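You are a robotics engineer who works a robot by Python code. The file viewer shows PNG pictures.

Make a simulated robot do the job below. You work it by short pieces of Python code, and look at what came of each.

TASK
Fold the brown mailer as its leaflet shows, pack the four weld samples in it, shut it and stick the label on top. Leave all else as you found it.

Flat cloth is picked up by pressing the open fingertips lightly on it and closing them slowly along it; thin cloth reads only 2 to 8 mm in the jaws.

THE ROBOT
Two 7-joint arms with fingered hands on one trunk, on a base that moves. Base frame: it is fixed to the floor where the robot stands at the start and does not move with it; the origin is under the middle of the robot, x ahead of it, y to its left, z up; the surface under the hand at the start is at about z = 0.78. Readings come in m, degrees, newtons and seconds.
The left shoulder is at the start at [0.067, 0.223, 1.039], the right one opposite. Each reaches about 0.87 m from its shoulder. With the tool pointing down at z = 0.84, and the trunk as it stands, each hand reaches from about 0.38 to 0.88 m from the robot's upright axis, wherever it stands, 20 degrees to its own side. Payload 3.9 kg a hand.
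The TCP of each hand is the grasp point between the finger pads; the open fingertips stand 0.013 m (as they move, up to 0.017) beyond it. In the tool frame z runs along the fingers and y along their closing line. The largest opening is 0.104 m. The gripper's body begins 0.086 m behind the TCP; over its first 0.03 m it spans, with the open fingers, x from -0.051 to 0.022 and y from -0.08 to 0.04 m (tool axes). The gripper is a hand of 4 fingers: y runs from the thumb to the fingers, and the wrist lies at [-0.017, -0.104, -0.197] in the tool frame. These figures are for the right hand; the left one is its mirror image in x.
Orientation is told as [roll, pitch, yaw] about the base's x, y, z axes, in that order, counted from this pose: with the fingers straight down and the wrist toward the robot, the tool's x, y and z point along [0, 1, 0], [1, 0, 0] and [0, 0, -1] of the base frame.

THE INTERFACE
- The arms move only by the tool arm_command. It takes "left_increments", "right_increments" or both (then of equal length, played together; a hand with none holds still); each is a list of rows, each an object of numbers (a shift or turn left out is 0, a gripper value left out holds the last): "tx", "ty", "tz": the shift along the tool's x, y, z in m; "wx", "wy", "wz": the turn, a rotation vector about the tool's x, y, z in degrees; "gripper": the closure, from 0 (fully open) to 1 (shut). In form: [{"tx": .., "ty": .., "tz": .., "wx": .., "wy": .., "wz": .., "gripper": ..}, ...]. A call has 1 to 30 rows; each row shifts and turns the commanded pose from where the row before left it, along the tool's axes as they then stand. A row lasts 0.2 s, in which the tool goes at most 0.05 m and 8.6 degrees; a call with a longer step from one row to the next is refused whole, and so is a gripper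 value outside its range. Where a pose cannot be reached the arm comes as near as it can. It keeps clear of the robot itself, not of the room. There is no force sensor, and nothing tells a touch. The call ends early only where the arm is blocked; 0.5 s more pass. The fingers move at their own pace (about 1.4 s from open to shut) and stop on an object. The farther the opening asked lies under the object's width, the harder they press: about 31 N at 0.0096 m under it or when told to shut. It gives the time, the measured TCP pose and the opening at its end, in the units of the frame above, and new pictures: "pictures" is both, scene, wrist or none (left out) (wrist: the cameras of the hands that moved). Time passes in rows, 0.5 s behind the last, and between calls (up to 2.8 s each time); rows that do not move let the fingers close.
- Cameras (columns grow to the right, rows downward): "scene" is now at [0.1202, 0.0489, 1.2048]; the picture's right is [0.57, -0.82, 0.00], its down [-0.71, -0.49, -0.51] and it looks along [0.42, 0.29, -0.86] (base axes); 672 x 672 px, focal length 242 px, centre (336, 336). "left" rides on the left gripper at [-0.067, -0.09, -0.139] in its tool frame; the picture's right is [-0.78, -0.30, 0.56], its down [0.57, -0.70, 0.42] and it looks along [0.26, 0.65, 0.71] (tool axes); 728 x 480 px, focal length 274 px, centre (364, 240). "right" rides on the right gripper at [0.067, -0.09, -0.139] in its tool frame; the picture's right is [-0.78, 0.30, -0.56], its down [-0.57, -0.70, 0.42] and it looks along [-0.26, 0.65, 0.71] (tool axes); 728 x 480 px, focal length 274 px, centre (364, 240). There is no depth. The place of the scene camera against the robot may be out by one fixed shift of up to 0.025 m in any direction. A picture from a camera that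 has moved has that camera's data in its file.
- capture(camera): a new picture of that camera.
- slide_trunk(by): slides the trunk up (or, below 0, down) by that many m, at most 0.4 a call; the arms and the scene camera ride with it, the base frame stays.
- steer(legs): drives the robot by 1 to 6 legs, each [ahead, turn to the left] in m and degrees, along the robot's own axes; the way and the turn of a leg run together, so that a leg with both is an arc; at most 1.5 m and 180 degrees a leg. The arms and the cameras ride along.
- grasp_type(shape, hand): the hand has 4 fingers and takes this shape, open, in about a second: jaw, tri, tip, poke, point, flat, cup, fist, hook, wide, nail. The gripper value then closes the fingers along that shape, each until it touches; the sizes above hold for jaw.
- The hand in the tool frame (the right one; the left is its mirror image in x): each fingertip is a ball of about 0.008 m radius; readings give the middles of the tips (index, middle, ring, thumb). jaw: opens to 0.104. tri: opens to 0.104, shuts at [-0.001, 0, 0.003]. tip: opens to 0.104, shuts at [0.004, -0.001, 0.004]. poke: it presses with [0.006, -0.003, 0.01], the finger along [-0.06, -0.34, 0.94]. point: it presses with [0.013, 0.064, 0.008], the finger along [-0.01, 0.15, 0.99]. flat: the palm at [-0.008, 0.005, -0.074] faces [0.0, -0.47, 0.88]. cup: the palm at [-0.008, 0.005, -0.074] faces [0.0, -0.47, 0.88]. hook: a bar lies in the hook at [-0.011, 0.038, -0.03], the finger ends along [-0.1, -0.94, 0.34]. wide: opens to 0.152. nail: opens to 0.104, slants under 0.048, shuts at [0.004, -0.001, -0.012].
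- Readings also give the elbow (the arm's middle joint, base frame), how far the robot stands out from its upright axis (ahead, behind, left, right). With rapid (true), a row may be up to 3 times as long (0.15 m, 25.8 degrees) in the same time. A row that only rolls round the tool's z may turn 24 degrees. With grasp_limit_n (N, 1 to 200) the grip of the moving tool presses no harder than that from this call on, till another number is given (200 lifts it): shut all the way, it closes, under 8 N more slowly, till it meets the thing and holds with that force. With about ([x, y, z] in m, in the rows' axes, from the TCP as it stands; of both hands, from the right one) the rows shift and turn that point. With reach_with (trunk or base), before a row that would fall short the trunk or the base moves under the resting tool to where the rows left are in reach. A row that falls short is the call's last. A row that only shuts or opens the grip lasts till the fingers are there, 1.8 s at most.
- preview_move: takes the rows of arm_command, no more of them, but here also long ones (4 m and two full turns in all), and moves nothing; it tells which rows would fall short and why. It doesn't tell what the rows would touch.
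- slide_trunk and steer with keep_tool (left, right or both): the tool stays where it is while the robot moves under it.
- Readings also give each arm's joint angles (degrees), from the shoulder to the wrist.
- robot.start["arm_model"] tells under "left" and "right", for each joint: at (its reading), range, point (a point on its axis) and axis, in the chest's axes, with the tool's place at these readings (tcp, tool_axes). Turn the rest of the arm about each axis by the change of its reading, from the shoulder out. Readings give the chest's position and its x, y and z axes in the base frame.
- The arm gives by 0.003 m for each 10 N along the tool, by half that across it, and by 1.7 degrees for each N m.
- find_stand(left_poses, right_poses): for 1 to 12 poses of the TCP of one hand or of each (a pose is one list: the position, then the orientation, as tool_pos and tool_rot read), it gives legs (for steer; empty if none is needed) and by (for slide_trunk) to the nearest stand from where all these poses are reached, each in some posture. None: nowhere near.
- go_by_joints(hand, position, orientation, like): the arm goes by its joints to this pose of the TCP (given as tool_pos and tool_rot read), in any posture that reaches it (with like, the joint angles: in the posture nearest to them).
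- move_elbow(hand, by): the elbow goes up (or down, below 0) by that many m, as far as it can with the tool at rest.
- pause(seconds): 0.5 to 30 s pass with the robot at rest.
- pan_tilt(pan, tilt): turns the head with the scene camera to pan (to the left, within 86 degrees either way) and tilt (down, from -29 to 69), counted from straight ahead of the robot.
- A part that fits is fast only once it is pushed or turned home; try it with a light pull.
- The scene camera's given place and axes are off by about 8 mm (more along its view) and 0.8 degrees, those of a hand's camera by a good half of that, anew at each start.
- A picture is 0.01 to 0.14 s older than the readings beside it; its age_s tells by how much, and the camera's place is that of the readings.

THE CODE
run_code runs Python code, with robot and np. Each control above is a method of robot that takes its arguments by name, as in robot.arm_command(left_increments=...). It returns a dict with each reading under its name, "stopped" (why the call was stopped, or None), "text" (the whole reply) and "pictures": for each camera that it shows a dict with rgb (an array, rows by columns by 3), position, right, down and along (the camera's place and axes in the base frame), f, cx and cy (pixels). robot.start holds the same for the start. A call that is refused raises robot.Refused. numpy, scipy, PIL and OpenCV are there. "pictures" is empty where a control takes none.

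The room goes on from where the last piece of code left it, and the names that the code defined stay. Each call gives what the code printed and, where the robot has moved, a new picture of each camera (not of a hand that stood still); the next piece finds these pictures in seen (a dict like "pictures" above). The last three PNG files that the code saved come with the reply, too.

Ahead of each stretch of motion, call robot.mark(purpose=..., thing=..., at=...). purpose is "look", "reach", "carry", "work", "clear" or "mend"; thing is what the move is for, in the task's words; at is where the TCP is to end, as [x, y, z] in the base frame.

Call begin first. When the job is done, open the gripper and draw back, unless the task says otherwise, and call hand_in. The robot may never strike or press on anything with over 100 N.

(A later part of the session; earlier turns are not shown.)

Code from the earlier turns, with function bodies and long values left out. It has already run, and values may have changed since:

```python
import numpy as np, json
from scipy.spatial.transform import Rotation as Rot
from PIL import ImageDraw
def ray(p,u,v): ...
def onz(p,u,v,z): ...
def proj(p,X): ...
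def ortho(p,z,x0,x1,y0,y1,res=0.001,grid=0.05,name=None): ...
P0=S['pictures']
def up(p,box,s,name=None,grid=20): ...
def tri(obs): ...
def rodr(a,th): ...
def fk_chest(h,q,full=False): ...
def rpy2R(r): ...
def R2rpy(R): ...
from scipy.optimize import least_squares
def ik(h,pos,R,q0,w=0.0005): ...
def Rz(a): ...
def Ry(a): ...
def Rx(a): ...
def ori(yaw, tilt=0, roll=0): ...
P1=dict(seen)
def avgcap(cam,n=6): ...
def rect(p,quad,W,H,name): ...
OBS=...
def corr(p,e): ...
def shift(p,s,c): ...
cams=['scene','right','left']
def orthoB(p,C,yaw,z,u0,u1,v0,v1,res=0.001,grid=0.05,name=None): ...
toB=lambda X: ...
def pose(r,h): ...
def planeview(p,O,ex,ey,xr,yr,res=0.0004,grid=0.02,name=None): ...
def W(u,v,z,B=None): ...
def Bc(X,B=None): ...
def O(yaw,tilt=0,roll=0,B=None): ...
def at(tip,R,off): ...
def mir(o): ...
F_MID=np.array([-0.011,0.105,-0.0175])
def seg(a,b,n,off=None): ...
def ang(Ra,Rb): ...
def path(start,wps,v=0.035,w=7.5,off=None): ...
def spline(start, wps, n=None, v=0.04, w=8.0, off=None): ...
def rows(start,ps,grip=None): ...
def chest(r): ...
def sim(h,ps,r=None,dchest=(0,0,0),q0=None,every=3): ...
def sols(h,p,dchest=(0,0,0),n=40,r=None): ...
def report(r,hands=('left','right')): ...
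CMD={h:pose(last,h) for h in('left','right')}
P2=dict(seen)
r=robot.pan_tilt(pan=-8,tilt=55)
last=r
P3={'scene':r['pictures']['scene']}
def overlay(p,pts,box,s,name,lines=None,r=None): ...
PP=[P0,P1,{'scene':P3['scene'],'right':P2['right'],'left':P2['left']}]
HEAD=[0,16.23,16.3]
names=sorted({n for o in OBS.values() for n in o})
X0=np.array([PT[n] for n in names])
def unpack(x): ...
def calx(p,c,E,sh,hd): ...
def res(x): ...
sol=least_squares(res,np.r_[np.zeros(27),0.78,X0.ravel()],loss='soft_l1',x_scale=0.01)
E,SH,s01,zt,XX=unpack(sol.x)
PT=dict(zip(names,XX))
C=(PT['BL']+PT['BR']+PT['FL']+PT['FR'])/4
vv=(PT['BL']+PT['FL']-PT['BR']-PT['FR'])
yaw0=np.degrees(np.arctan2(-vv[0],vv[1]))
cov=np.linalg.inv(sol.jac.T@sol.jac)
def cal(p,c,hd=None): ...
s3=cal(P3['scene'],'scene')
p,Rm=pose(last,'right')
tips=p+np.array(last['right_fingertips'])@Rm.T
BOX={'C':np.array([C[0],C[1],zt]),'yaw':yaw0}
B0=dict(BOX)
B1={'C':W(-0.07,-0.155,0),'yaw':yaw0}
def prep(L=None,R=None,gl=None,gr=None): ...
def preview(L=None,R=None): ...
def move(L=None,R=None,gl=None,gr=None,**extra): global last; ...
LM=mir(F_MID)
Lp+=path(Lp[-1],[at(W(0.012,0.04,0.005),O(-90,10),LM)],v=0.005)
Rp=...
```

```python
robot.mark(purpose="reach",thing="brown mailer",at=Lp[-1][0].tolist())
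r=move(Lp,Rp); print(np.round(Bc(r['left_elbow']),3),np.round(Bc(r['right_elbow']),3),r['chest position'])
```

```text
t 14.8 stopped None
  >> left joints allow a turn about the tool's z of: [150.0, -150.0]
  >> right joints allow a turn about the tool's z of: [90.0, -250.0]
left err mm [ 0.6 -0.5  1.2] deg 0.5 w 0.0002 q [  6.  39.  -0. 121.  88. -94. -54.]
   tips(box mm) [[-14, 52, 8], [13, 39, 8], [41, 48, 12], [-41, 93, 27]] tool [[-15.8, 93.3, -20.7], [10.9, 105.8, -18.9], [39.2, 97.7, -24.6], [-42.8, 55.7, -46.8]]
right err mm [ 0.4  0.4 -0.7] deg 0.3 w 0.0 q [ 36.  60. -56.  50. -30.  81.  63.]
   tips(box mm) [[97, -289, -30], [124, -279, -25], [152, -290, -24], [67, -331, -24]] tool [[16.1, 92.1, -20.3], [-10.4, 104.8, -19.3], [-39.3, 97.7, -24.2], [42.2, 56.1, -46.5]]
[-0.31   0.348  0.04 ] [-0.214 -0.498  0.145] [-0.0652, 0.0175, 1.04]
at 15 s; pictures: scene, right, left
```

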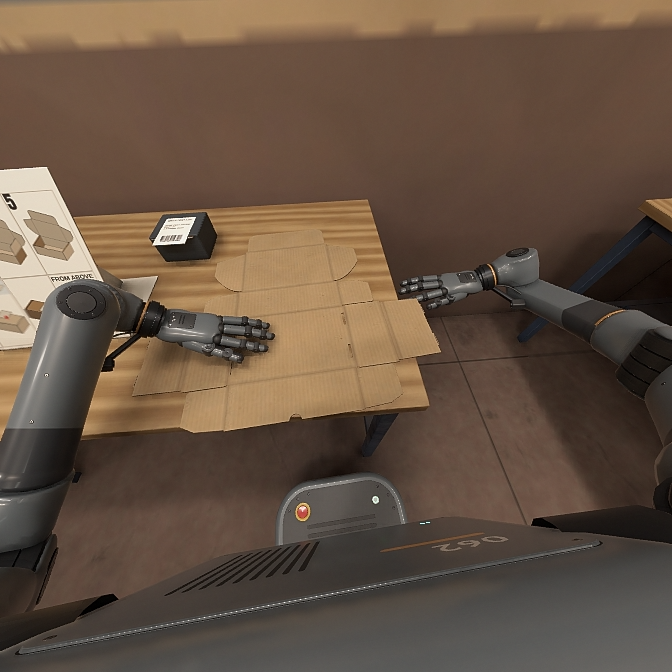

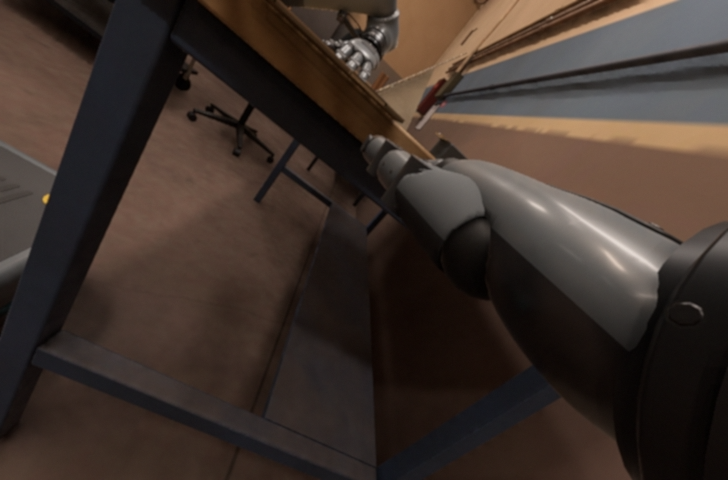

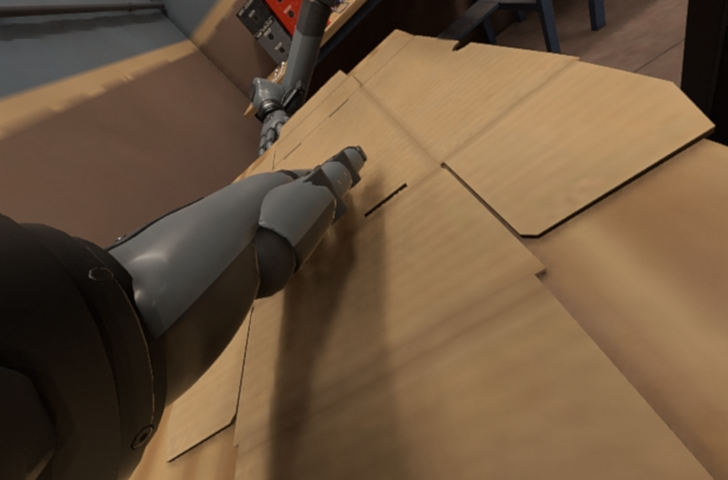

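```python
RL=O(-90,10)
Lp=path(CMD['left'],[at(W(0.012,0.04,0.000),RL,LM)],v=0.003)
Lp+=spline(Lp[-1],[at(W(0.012-0.035,0.04-0.04,0.0),RL,LM),at(W(0.012,0.04,0.0,B1),RL,LM)],v=0.018,off=LM)
robot.mark(purpose="work",thing="brown mailer",at=Lp[-1][0].tolist())
r=move(Lp)
```

```text
t 17.7 stopped None
  >> left joints allow a turn about the tool's z of: [190.0, -50.0]
left err mm [ 3.5 -1.9  3.8] deg 1.4 w 0.0959 q [  4.  31. -22. 137.  67. -84. -36.]
   tips(box mm) [[-81, -105, 11], [-53, -116, 8], [-26, -107, 12], [-108, -62, 25]] tool [[-16.3, 94.9, -24.1], [11.2, 105.5, -19.5], [39.2, 97.7, -24.6], [-42.8, 55.7, -46.8]]
right err mm [ 0.3  0.3 -0.4] deg 0.4 w 0.0 q [ 36.  60. -55.  50. -30.  81.  63.]
   tips(box mm) [[96, -289, -30], [124, -279, -25], [152, -290, -24], [67, -331, -24]] tool [[16.1, 92.1, -20.3], [-10.4, 104.8, -19.3], [-39.3, 97.7, -24.2], [42.2, 56.1, -46.5]]
at 18 s; pictures: scene, left
```

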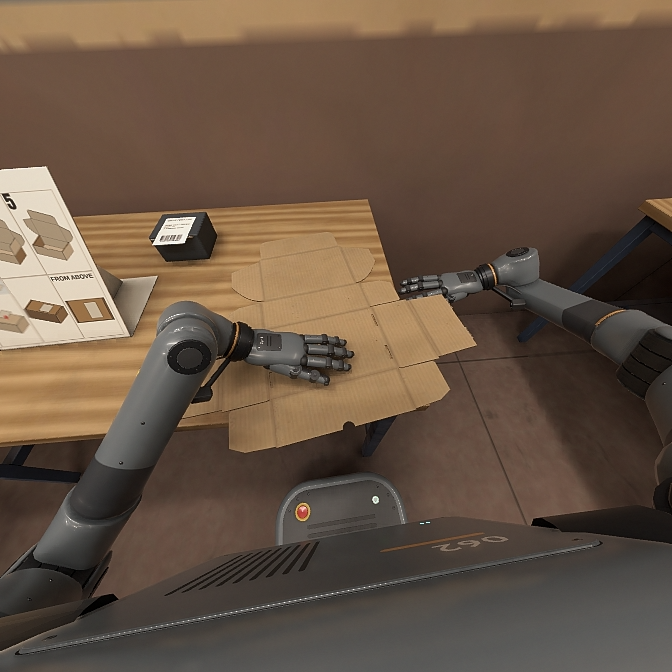

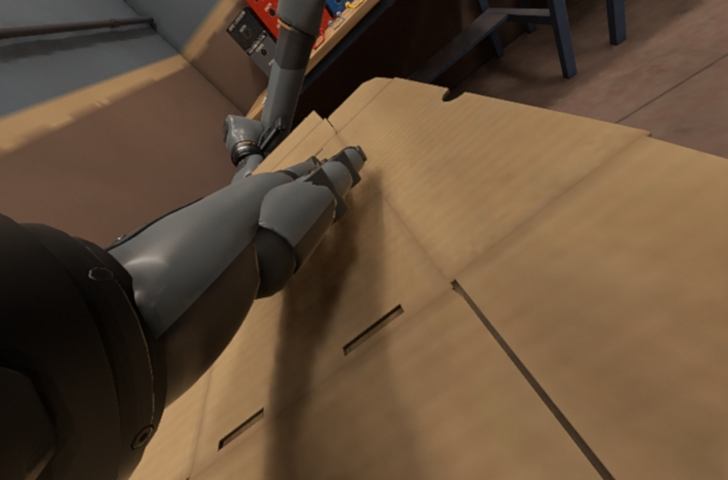

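```python
A_=0.081; BE=0.1215; BS=0.1235; H_=0.083; HS=0.083; ST=0.008; HI=0.081; AI=0.0737; DL=0.156; BLd=0.113; TK=0.072
def rot_about(pts,p0,axis,deg):
    Q=Rot.from_rotvec(np.array(axis,float)*np.radians(deg)).as_matrix(); p0=np.array(p0,float)
    return (np.array(pts,float)-p0)@Q.T+p0
def model(a=None):
    g=lambda k:(a or {}).get(k,0.0); M={}
    M['base']=np.array([[-A_,-BS,0],[A_,-BS,0],[A_,BS,0],[-A_,BS,0]])
    for nm,su in(('F',-1),('B',1)):
        f=lambda P:rot_about(P,[su*A_,0,0],[0,-su,0],g(nm))
        M[nm]=f([[su*A_,-BE,0],[su*(A_+H_),-BE,0],[su*(A_+H_),BE,0],[su*A_,BE,0]])
        for sn,sv in(('L',1),('R',-1)):
            e=[[su*(A_+.002),sv*BE,0],[su*(A_+.002),sv*.191,0],[su*(A_+.007),sv*.1956,0],[su*.1447,sv*.1956,0],[su*.160,sv*.170,0],[su*.163,sv*BE,0]]
            M['e'+nm+sn]=f(rot_about(e,[0,sv*BE,0],[sv,0,0],g('e'+nm+sn)))
    fb=lambda P:rot_about(P,[A_,0,0],[0,-1,0],g('B')); u1=A_+H_; u2=u1+DL
    fl=lambda P:fb(rot_about(P,[u1,0,0],[0,-1,0],g('lid')))
    M['lid']=fl([[u1,-BLd,0],[u2,-BLd,0],[u2,BLd,0],[u1,BLd,0]])
    M['tuck']=fl(rot_about([[u2,-.109,0],[u2+.055,-.108,0],[u2+.067,-.102,0],[u2+TK,-.09,0],[u2+TK,.09,0],[u2+.067,.102,0],[u2+.055,.108,0],[u2,.109,0]],[u2,0,0],[0,-1,0],g('tuck')))
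    for sn,sv in(('L',1),('R',-1)):
        d=[[u1,sv*BLd,0],[u1+.004,sv*.131,0],[u1+.02,sv*.152,0],[u1+.042,sv*.171,0],[.2315,sv*.1865,0],[.285,sv*.1865,0],[.314,sv*BLd,0]]
        M['d'+sn]=fl(rot_about(d,[0,sv*BLd,0],[sv,0,0],g('d'+sn)))
        v1=BS+HS; v2=v1+ST; v3=v2+HI
        f0=lambda P:rot_about(P,[0,sv*BS,0],[sv,0,0],g('S'+sn))
        f1=lambda P:f0(rot_about(P,[0,sv*v1,0],[sv,0,0],g('I'+sn)/2))
        f2=lambda P:f1(rot_about(P,[0,sv*v2,0],[sv,0,0],g('I'+sn)/2))
        M['S'+sn]=f0([[-.079,sv*BS,0],[-.079,sv*v1,0],[.079,sv*v1,0],[.079,sv*BS,0]])
        M['I'+sn]=f2([[-AI,sv*v2,0],[-AI,sv*v3,0],[AI,sv*v3,0],[AI,sv*v2,0]])
        for k,su in(('F',-1),('B',1)):
            M['s'+sn+k]=np.array([[su*.0255,sv*.1155,0],[su*.058,sv*.1155,0],[su*.058,sv*.12,0],[su*.0255,sv*.12,0]])
    return M
def WW(P,B=None):
    B=B or BOX; return np.array(P)@Rz(B['yaw']).T+B['C']
def show(p,box,s,name,a=None,B=None,only=None,gam=1.0,grid=20):
    q=dict(p); q['rgb']=(255*(p['rgb']/255.)**gam).astype(np.uint8)
    im=up(q,box,s,None,grid=grid); d=ImageDraw.Draw(im,'RGBA')
    if a is not None:
      for k,P in model(a).items():
        if only and k not in only: continue
        P=WW(P,B); P=np.vstack([P,P[:1]])
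        for i in range(len(P)-1):
            L=np.linspace(P[i],P[i+1],12); L=L[(L-p['position'])@p['along']>0.02]
            if len(L)>1: d.line([tuple(x) for x in (proj(p,L)+.5-np.array(box[:2]))*s],fill=(0,255,0,150),width=1)
    im.save(name)
def now(c): return cal(seen[c],c)
show(now('scene'),(160,210,560,470),3.4,'a.png')
orthoB(now('scene'),C,yaw0,zt,-0.3,0.45,-0.45,0.35,0.0007,name='b.png')
pr=cal(robot.capture(camera='right')['pictures']['right'],'right')
show(pr,(150,0,550,260),3,'c.png',gam=0.7)
```

```text
at 18 s; pictures: a.png, b.png, c.png
```

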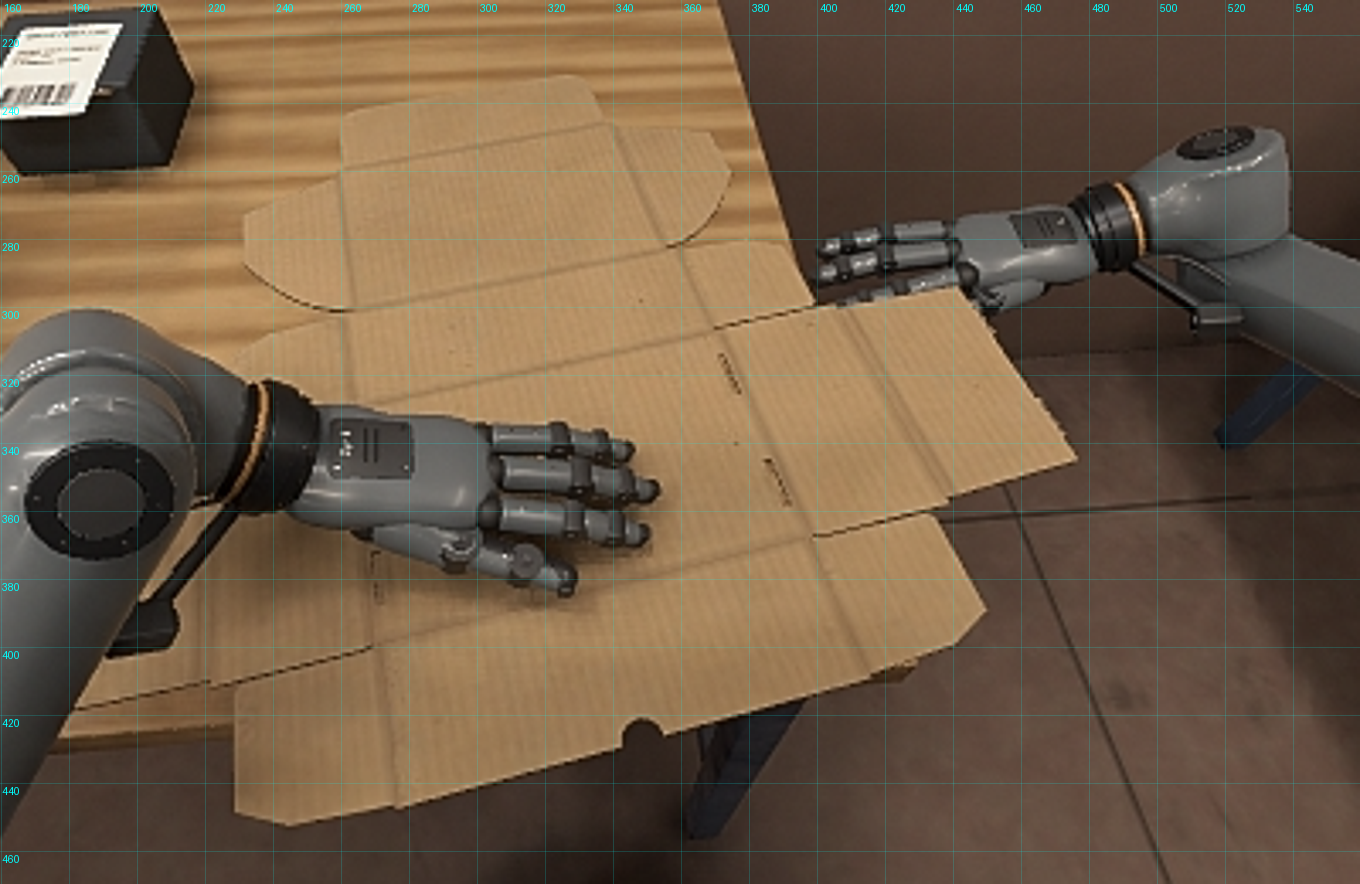

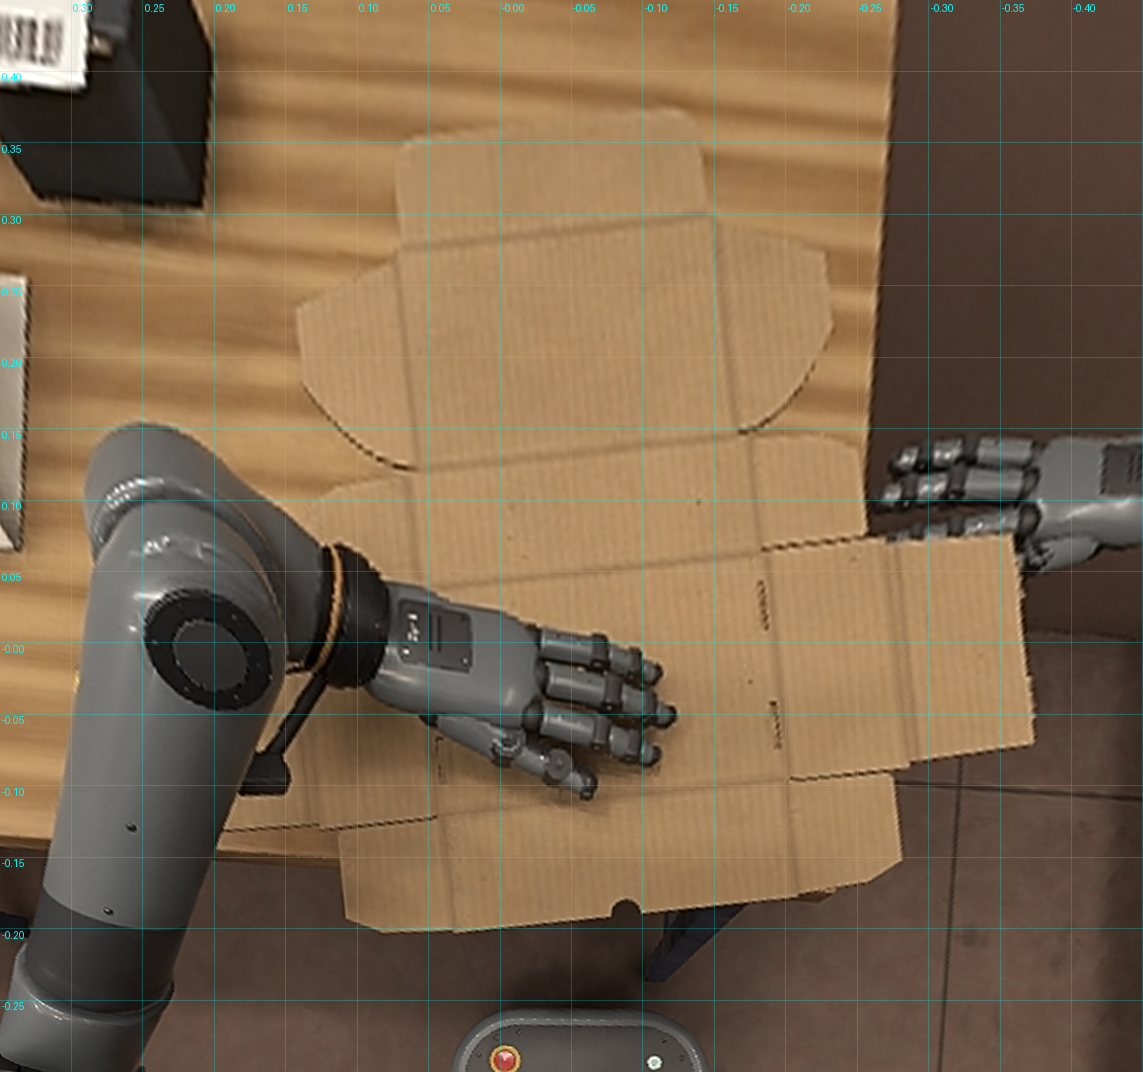

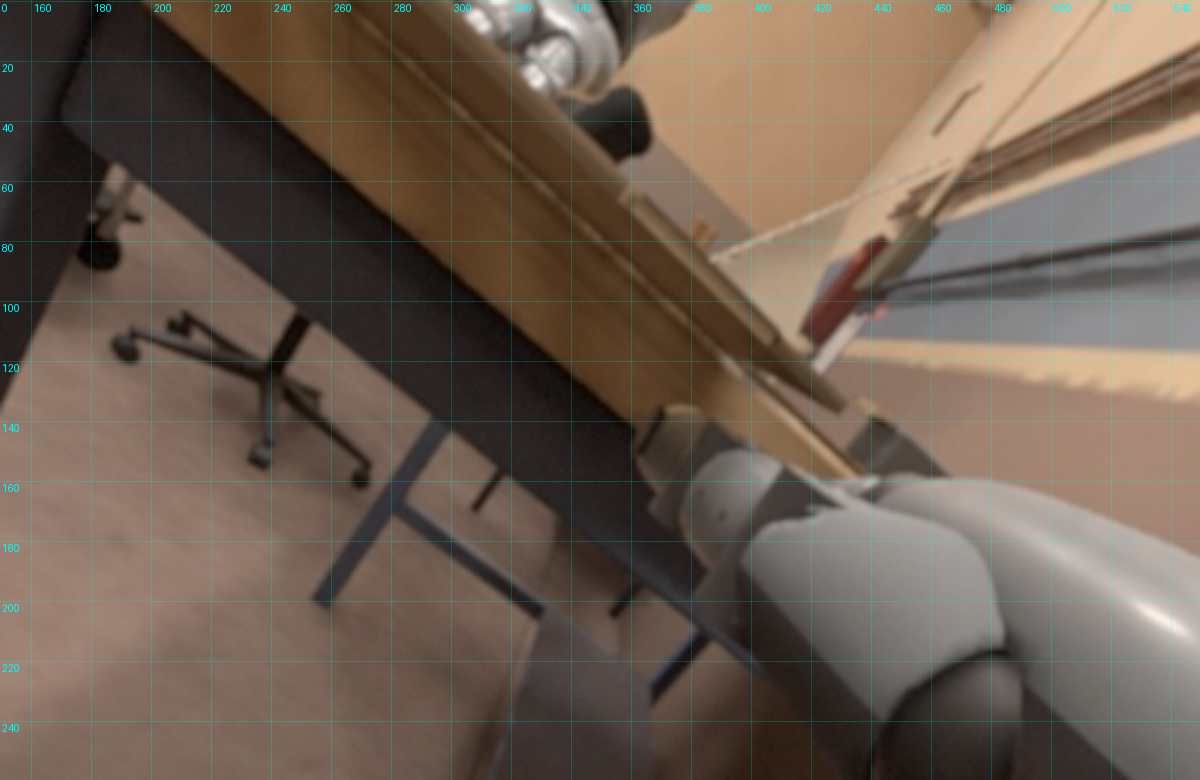

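```python
def fitbox(obs,a=None,B=None,z=None):
    # obs: (picture, (u,v) px, box point)
    B=B or BOX
    def f(x):
        Bx={'C':np.array([x[0],x[1],zt if z is None else z]),'yaw':x[2]}
        return np.concatenate([proj(p,WW([P],Bx)[0])-uv for p,uv,P in obs])
    s=least_squares(f,[B['C'][0],B['C'][1],B['yaw']]); Bx={'C':np.array([s.x[0],s.x[1],zt if z is None else z]),'yaw':s.x[2]}
    print('box in B0',np.round(Bc(Bx['C'],B0),4),round(Bx['yaw']-B0['yaw'],2),'res',np.round(s.fun,1)); return Bx
KP={n:Bc(PT[n],B0)*[1,1,0] for n in PT}
def px(box,s,x,y): return (box[0]+x/s-.5,box[1]+y/s-.5)
sc=now('scene'); b=(160,210,560,470)
BOX=fitbox([(sc,px(b,3.4,713,328),KP['BR']),(sc,px(b,3.4,813,537),KP['FR']),(sc,px(b,3.4,373,648),KP['FL']),(sc,px(b,3.4,355,311),KP['LBL']),(sc,px(b,3.4,666,247),KP['LBR'])])
t0=Bc(CMD['left'][0]+CMD['left'][1]@LM,B0); print(t0)
st=Bc(W(0.19,0.04,0),B0); print(st)
RL2=O(-62,0,B=B0)
Lp=spline(CMD['left'],[at(W(t0[0]+0.01,t0[1]+0.005,0.025,B0),RL,LM),at(W(st[0]-0.01,st[1]-0.003,0.028,B0),RL2,LM),at(W(st[0],st[1],0.008,B0),RL2,LM)],off=LM)
Lp+=path(Lp[-1],[at(W(st[0],st[1],-0.008,B0),RL2,LM)],v=0.008)
Lp+=path(Lp[-1],[at(W(st[0]-0.025,st[1]-0.07,-0.008,B0),RL2,LM)],v=0.012)
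preview(Lp)
robot.mark(purpose="mend",thing="brown mailer",at=Lp[-1][0].tolist())
r=move(Lp)
orthoB(now('scene'),C,yaw0,zt,-0.3,0.45,-0.45,0.35,0.0007,name='b.png')
```

```text
box in B0 [-0.0284 -0.0707  0.    ] 6.06 res [ 0.3  0.5 -0.9  0.5  1.2 -0.4 -0.7 -0.4 -0.2  0.4]
[-0.058 -0.115  0.   ]
[ 0.15629034 -0.0108064   0.        ]
rows 16 every row is in reach
left fingertips at the last pose, as now bent (base frame): [[0.468, 0.143, 0.78], [0.495, 0.155, 0.776], [0.509, 0.181, 0.78], [0.423, 0.153, 0.803]]
t 21.4 stopped None
  >> left joints allow a turn about the tool's z of: [190.0, -100.0]
left err mm [ 3.8 -1.6  7.4] deg 2.4 w 0.0002 q [ 22.  28. -25. 120.  49. -82. -12.]
   tips(box mm) [[134, -29, 9], [163, -29, 7], [185, -7, 8], [93, -2, 30]] tool [[-16.6, 95.9, -24.2], [10.9, 106.6, -20.8], [39.3, 95.3, -21.9], [-42.8, 55.7, -46.8]]
right err mm [-0.   0.3 -0.2] deg 0.4 w 0.0 q [ 36.  60. -55.  50. -30.  81.  63.]
   tips(box mm) [[101, -230, -30], [129, -224, -25], [156, -237, -24], [67, -269, -24]] tool [[16.1, 92.1, -20.3], [-10.4, 104.8, -19.3], [-39.3, 97.7, -24.2], [42.2, 56.1, -46.5]]
at 21 s; pictures: scene, left, b.png
```

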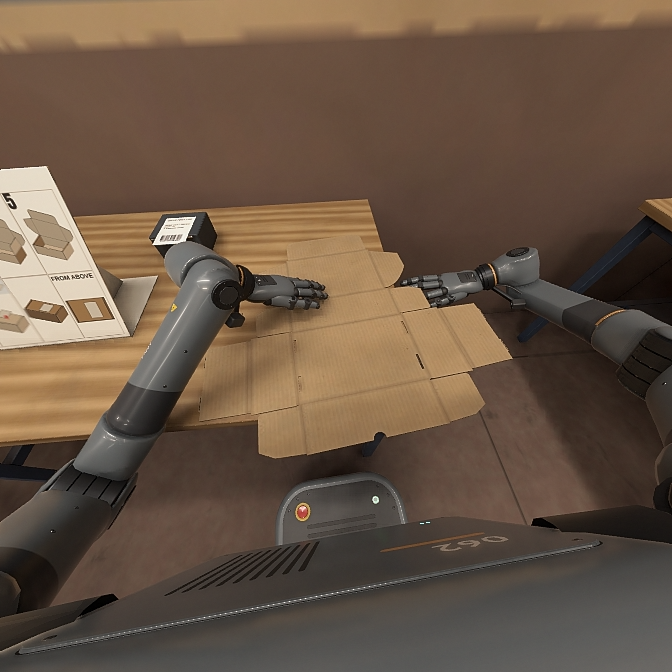

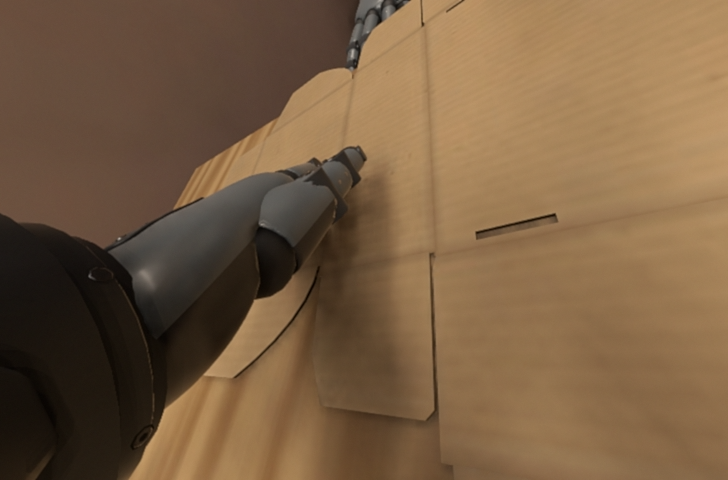

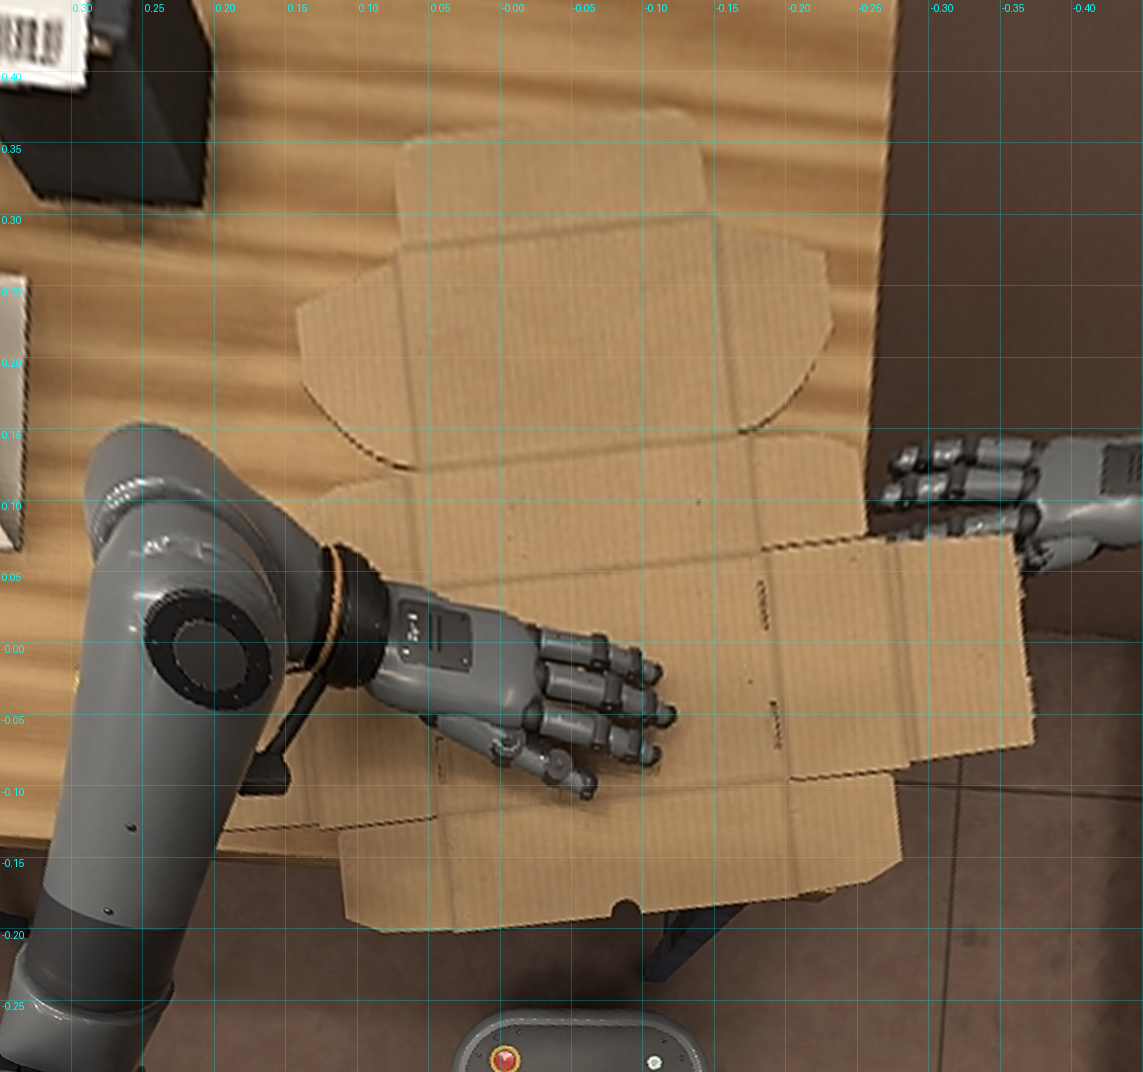

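```python
def now(c): return cal(robot.capture(camera=c)['pictures'][c],c)
sc=now('scene')
TBL=[[-0.172,-0.236,0],[0.544,-0.285,0]]
im=orthoB(sc,C,yaw0,zt,-0.3,0.45,-0.5,0.3,0.0007)
d=ImageDraw.Draw(im); f=lambda u,v:((0.3-v)/0.0007,(0.45-u)/0.0007)
d.line([f(0.544,-0.285),f(-0.172,-0.236),f(-0.139,0.255)],fill=(255,0,0)); im.save('b.png')
b=(180,220,540,470); show(sc,b,3.8,'a.png')
```

```text
at 21 s; pictures: b.png, a.png
```

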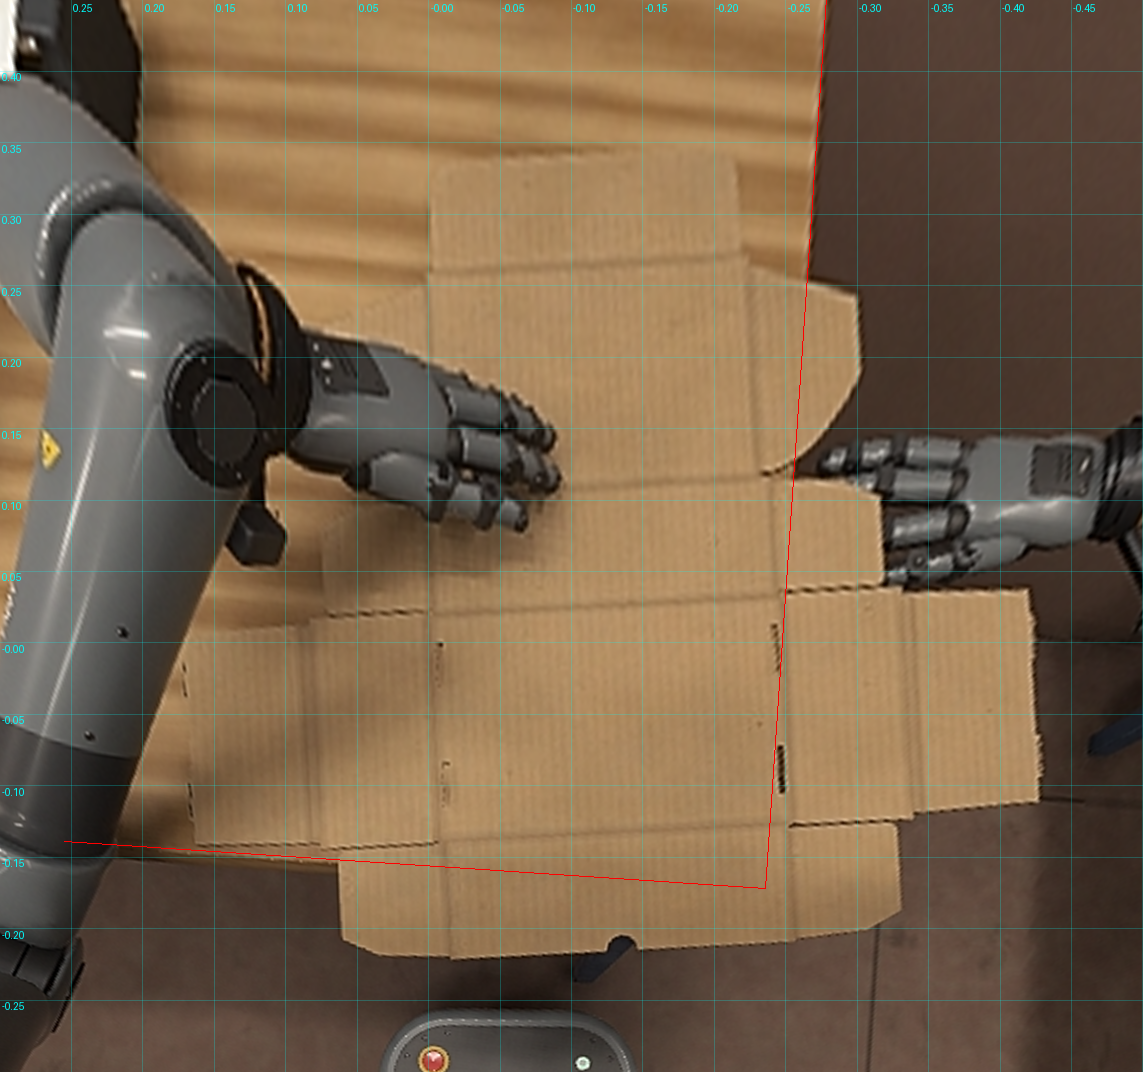

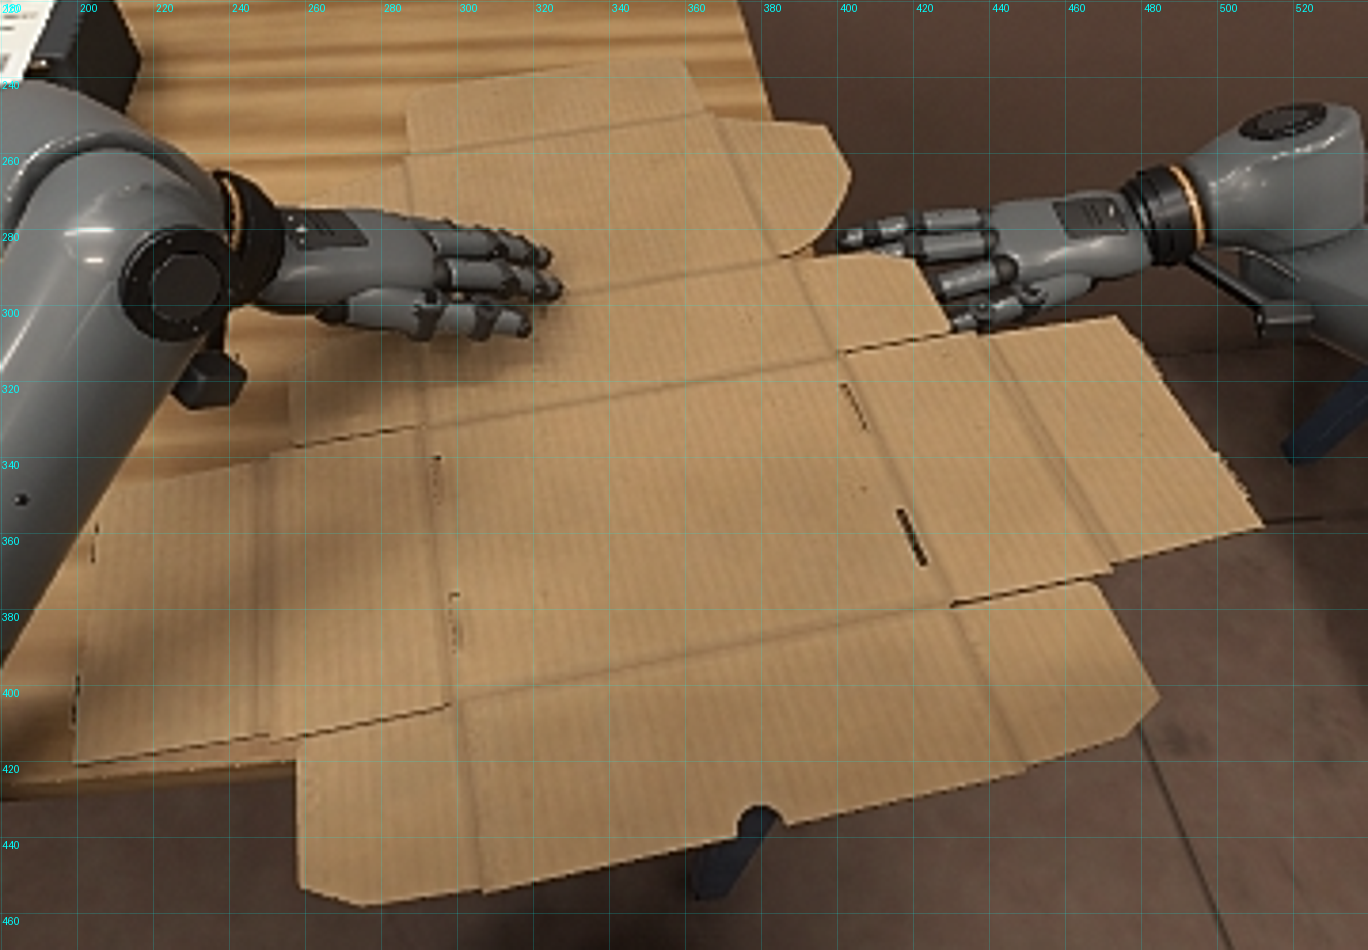

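```python
RL3=O(-69,0,B=B0)
Lp=path(CMD['left'],[at(W(st[0]-0.025-0.010,st[1]-0.07-0.042,-0.008,B0),RL3,LM)],v=0.012,off=LM)
robot.mark(purpose="work",thing="brown mailer",at=Lp[-1][0].tolist())
r=move(Lp)
def top(name='b.png',p=None):
    p=p or now('scene')
    im=orthoB(p,C,yaw0,zt,-0.3,0.45,-0.5,0.3,0.0007)
    d=ImageDraw.Draw(im); f=lambda u,v:((0.3-v)/0.0007,(0.45-u)/0.0007)
    d.line([f(0.544,-0.285),f(-0.172,-0.236),f(-0.139,0.255)],fill=(255,0,0)); im.save(name)
sc=now('scene'); top(p=sc)
b=(200,220,560,480); show(sc,b,3.8,'a.png')
```

```text
t 22.7 stopped None
  >> left joints allow a turn about the tool's z of: [180.0, -110.0]
left err mm [ 4.2 -1.5  7.3] deg 2.8 w 0.0002 q [ 26.  25. -27. 116.  51. -83. -16.]
   tips(box mm) [[119, -66, 10], [149, -68, 6], [173, -52, 11], [83, -34, 31]] tool [[-16.6, 95.9, -24.2], [10.9, 105.6, -19.0], [39.0, 96.5, -24.0], [-42.8, 55.7, -46.8]]
right err mm [-1.  -0.4  0.9] deg 0.5 w 0.0 q [ 36.  60. -55.  50. -30.  81.  63.]
   tips(box mm) [[100, -231, -29], [128, -224, -24], [155, -238, -23], [66, -269, -23]] tool [[16.1, 92.1, -20.3], [-10.4, 104.8, -19.3], [-39.3, 97.7, -24.2], [42.2, 56.1, -46.5]]
at 23 s; pictures: scene, left, b.png, a.png
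```

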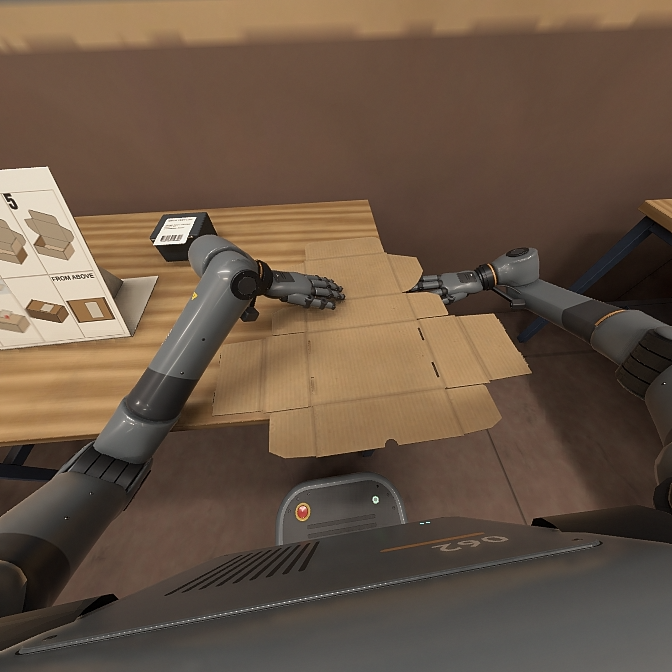

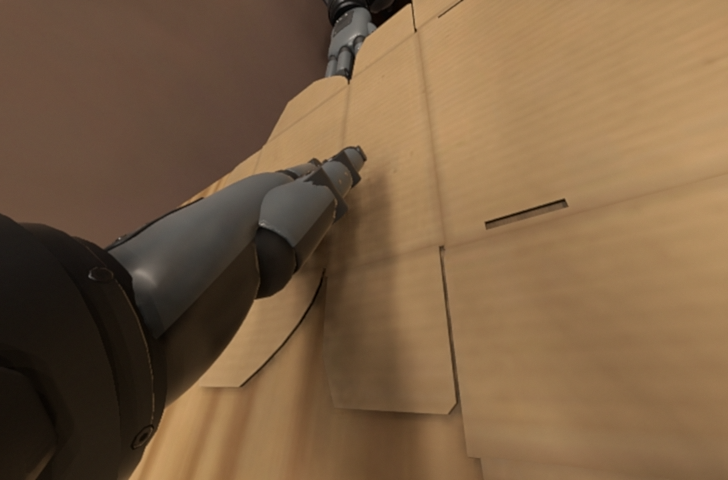

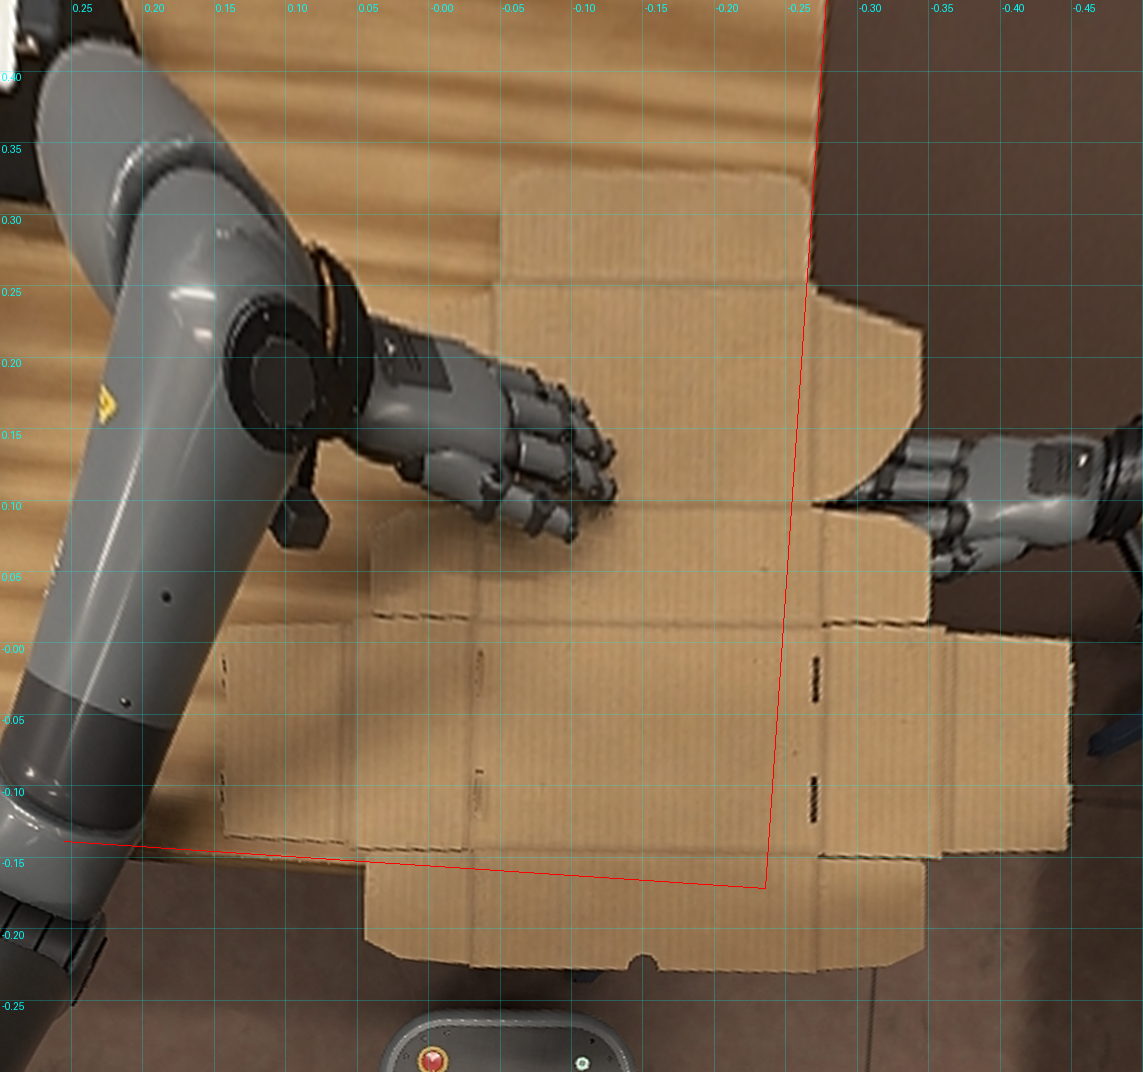

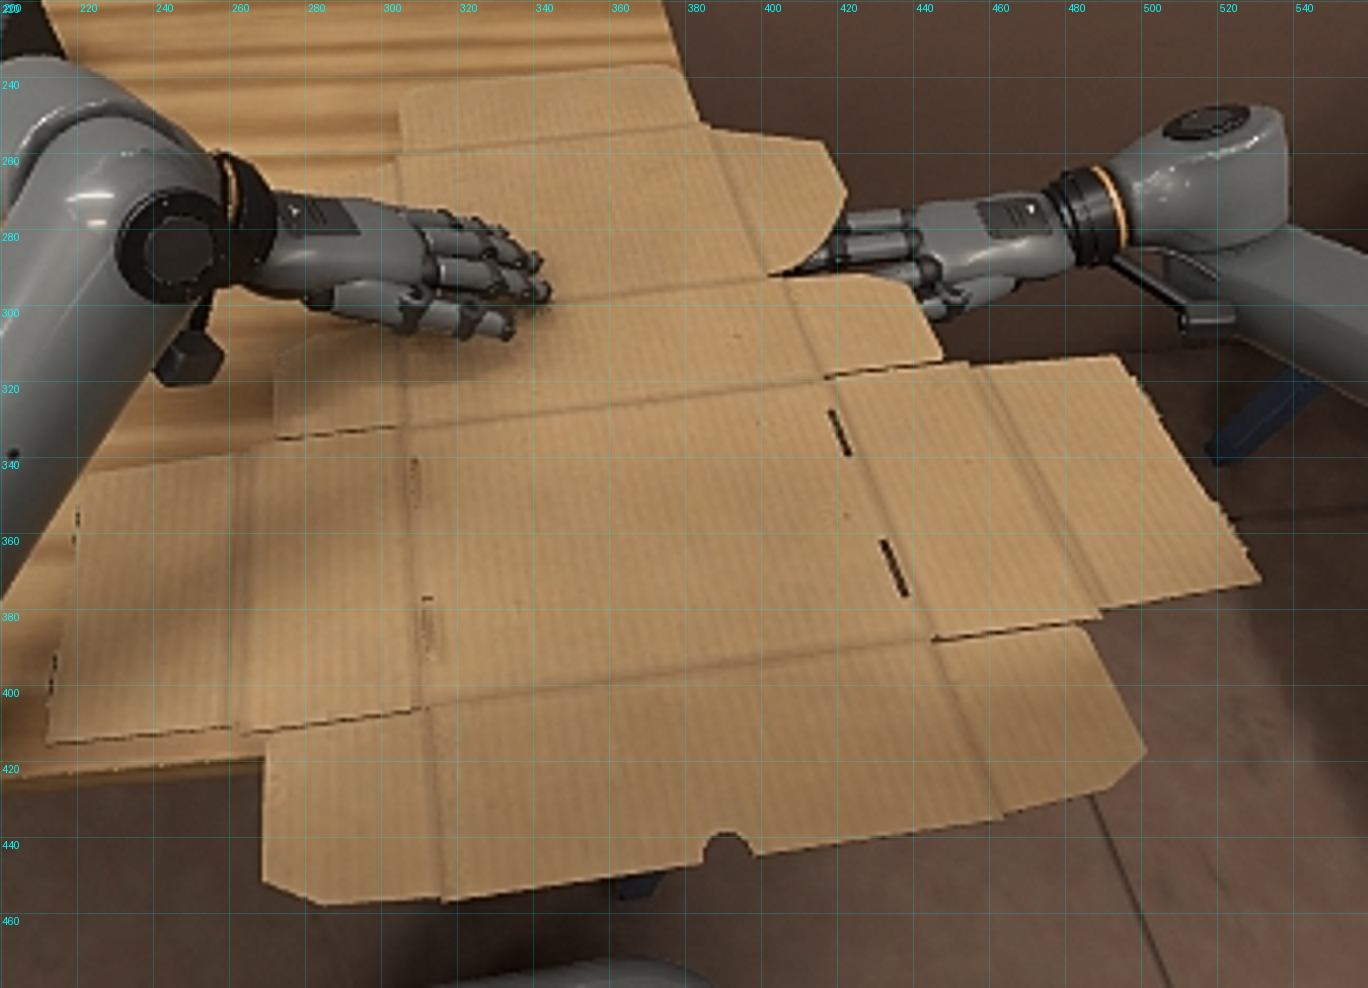

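```python
BOX=fitbox([(sc,px(b,3.8,823,378),KP['BR']),(sc,px(b,3.8,932,640),KP['FR']),(sc,px(b,3.8,423,708),KP['FL']),(sc,px(b,3.8,402,426),KP['BL']),(sc,px(b,3.8,769,276),KP['LBR'])])
t0=Bc(CMD['left'][0]+CMD['left'][1]@LM); print(t0)
RLh=O(-90,3)
Lp=spline(CMD['left'],[at(W(t0[0]-0.002,t0[1],0.022),CMD['left'][1],LM),at(W(0.03,0.03,0.028),O(-88,3),LM),at(W(0.012,0.03,0.008),RLh,LM)],off=LM)
Lp+=path(Lp[-1],[at(W(0.012,0.03,-0.011),RLh,LM)],v=0.008)
robot.mark(purpose="reach",thing="floor of the brown mailer",at=Lp[-1][0].tolist())
r=move(Lp)
TH=np.array([0.0422,0.0561,-0.0465])
def arcB(th,r,v,o=0.010):
    t=np.radians(th); return W(A_+r*np.cos(t)+o*np.sin(t),v,r*np.sin(t)-o*np.cos(t))
Rp=spline(CMD['right'],[at(W(0.192,-0.116,-0.010),O(88,28,-3),F_MID),at(W(0.189,-0.114,0.018),O(89,28,-13),F_MID),at(W(0.186,-0.105,0.036),O(90,26,-20),F_MID),at(arcB(30,0.058,-0.102),O(90,22,-22),TH)],v=0.012,off=F_MID)
for p in Rp: print(np.round(Bc(p[0]+np.array([F_MID,TH,[.067,-.09,-.139]])@p[1].T)*1000).tolist())
preview(None,Rp)
robot.mark(purpose="work",thing="back wall of the brown mailer",at=Rp[-1][0].tolist())
r=move(None,Rp)
sc=now('scene'); show(sc,(200,190,560,480),3.6,'a.png',a={'B':30})
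```

```text
box in B0 [-0.0657 -0.1517  0.    ] -1.1 res [-0.2  0.1 -0.3  0.2  0.2 -0.1  0.5  0.  -0.3  0.2]
[ 0.18643677  0.03249666 -0.008     ]
t 25.0 stopped None
  >> left joints allow a turn about the tool's z of: [190.0, -130.0]
left err mm [ 3.1 -1.5  5.4] deg 2.4 w 0.0002 q [ 10.  32. -26. 136.  64. -87. -31.]
   tips(box mm) [[-12, 37, 8], [15, 25, 7], [43, 36, 8], [-39, 81, 23]] tool [[-16.9, 98.1, -27.4], [10.6, 110.2, -25.2], [38.7, 100.1, -27.6], [-42.8, 55.7, -46.8]]
right err mm [-0.6 -0.6  0.5] deg 0.5 w 0.0 q [ 36.  59. -56.  50. -30.  81.  63.]
   tips(box mm) [[164, -135, -29], [191, -125, -24], [219, -135, -23], [135, -177, -23]] tool [[16.1, 92.1, -20.3], [-10.4, 104.8, -19.3], [-39.3, 97.7, -24.2], [42.2, 56.1, -46.5]]
[[193.0, -118.0, -16.0], [137.0, -172.0, -15.0], [104.0, -343.0, -3.0]]
[[191.0, -115.0, -4.0], [136.0, -171.0, -6.0], [105.0, -342.0, 4.0]]
[[190.0, -115.0, 7.0], [136.0, -170.0, 1.0], [105.0, -342.0, 10.0]]
[[189.0, -114.0, 18.0], [136.0, -170.0, 9.0], [105.0, -342.0, 16.0]]
[[188.0, -111.0, 28.0], [135.0, -167.0, 17.0], [105.0, -339.0, 25.0]]
[[186.0, -105.0, 36.0], [134.0, -162.0, 22.0], [105.0, -333.0, 32.0]]
[[185.0, -93.0, 36.0], [133.0, -150.0, 23.0], [102.0, -321.0, 35.0]]
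[[185.0, -81.0, 36.0], [133.0, -138.0, 23.0], [101.0, -309.0, 37.0]]
[[186.0, -69.0, 35.0], [134.0, -126.0, 22.0], [101.0, -296.0, 39.0]]
[[187.0, -58.0, 34.0], [135.0, -114.0, 21.0], [101.0, -284.0, 39.0]]
[[189.0, -46.0, 32.0], [136.0, -102.0, 20.0], [102.0, -272.0, 40.0]]
rows 11 every row is in reach
right fingertips at the last pose, as now bent (base frame): [[0.498, 0.019, 0.801], [0.517, 0.037, 0.815], [0.544, 0.035, 0.827], [0.482, -0.031, 0.802]]
t 27.7 stopped None
  >> right joints allow a turn about the tool's z of: [220.0, -360.0]
left err mm [ 3.8 -4.3  8.1] deg 3.4 w 0.0002 q [ 10.  31. -26. 136.  64. -87. -32.]
   tips(box mm) [[-12, 37, 9], [16, 26, 7], [44, 36, 8], [-38, 79, 26]] tool [[-17.3, 95.4, -24.5], [10.7, 107.0, -21.2], [39.1, 97.5, -22.9], [-42.8, 55.7, -46.8]]
right err mm [0.4 0.3 0.9] deg 0.2 w 0.0959 q [ 32.  68. -47.  77. -36.  60.  59.]
   tips(box mm) [[159, -57, 33], [188, -45, 34], [214, -55, 47], [136, -102, 21]] tool [[16.6, 98.9, -31.7], [-10.8, 105.6, -18.3], [-39.3, 97.7, -24.2], [42.2, 56.1, -46.5]]
at 28 s; pictures: scene, right, left, a.png
```

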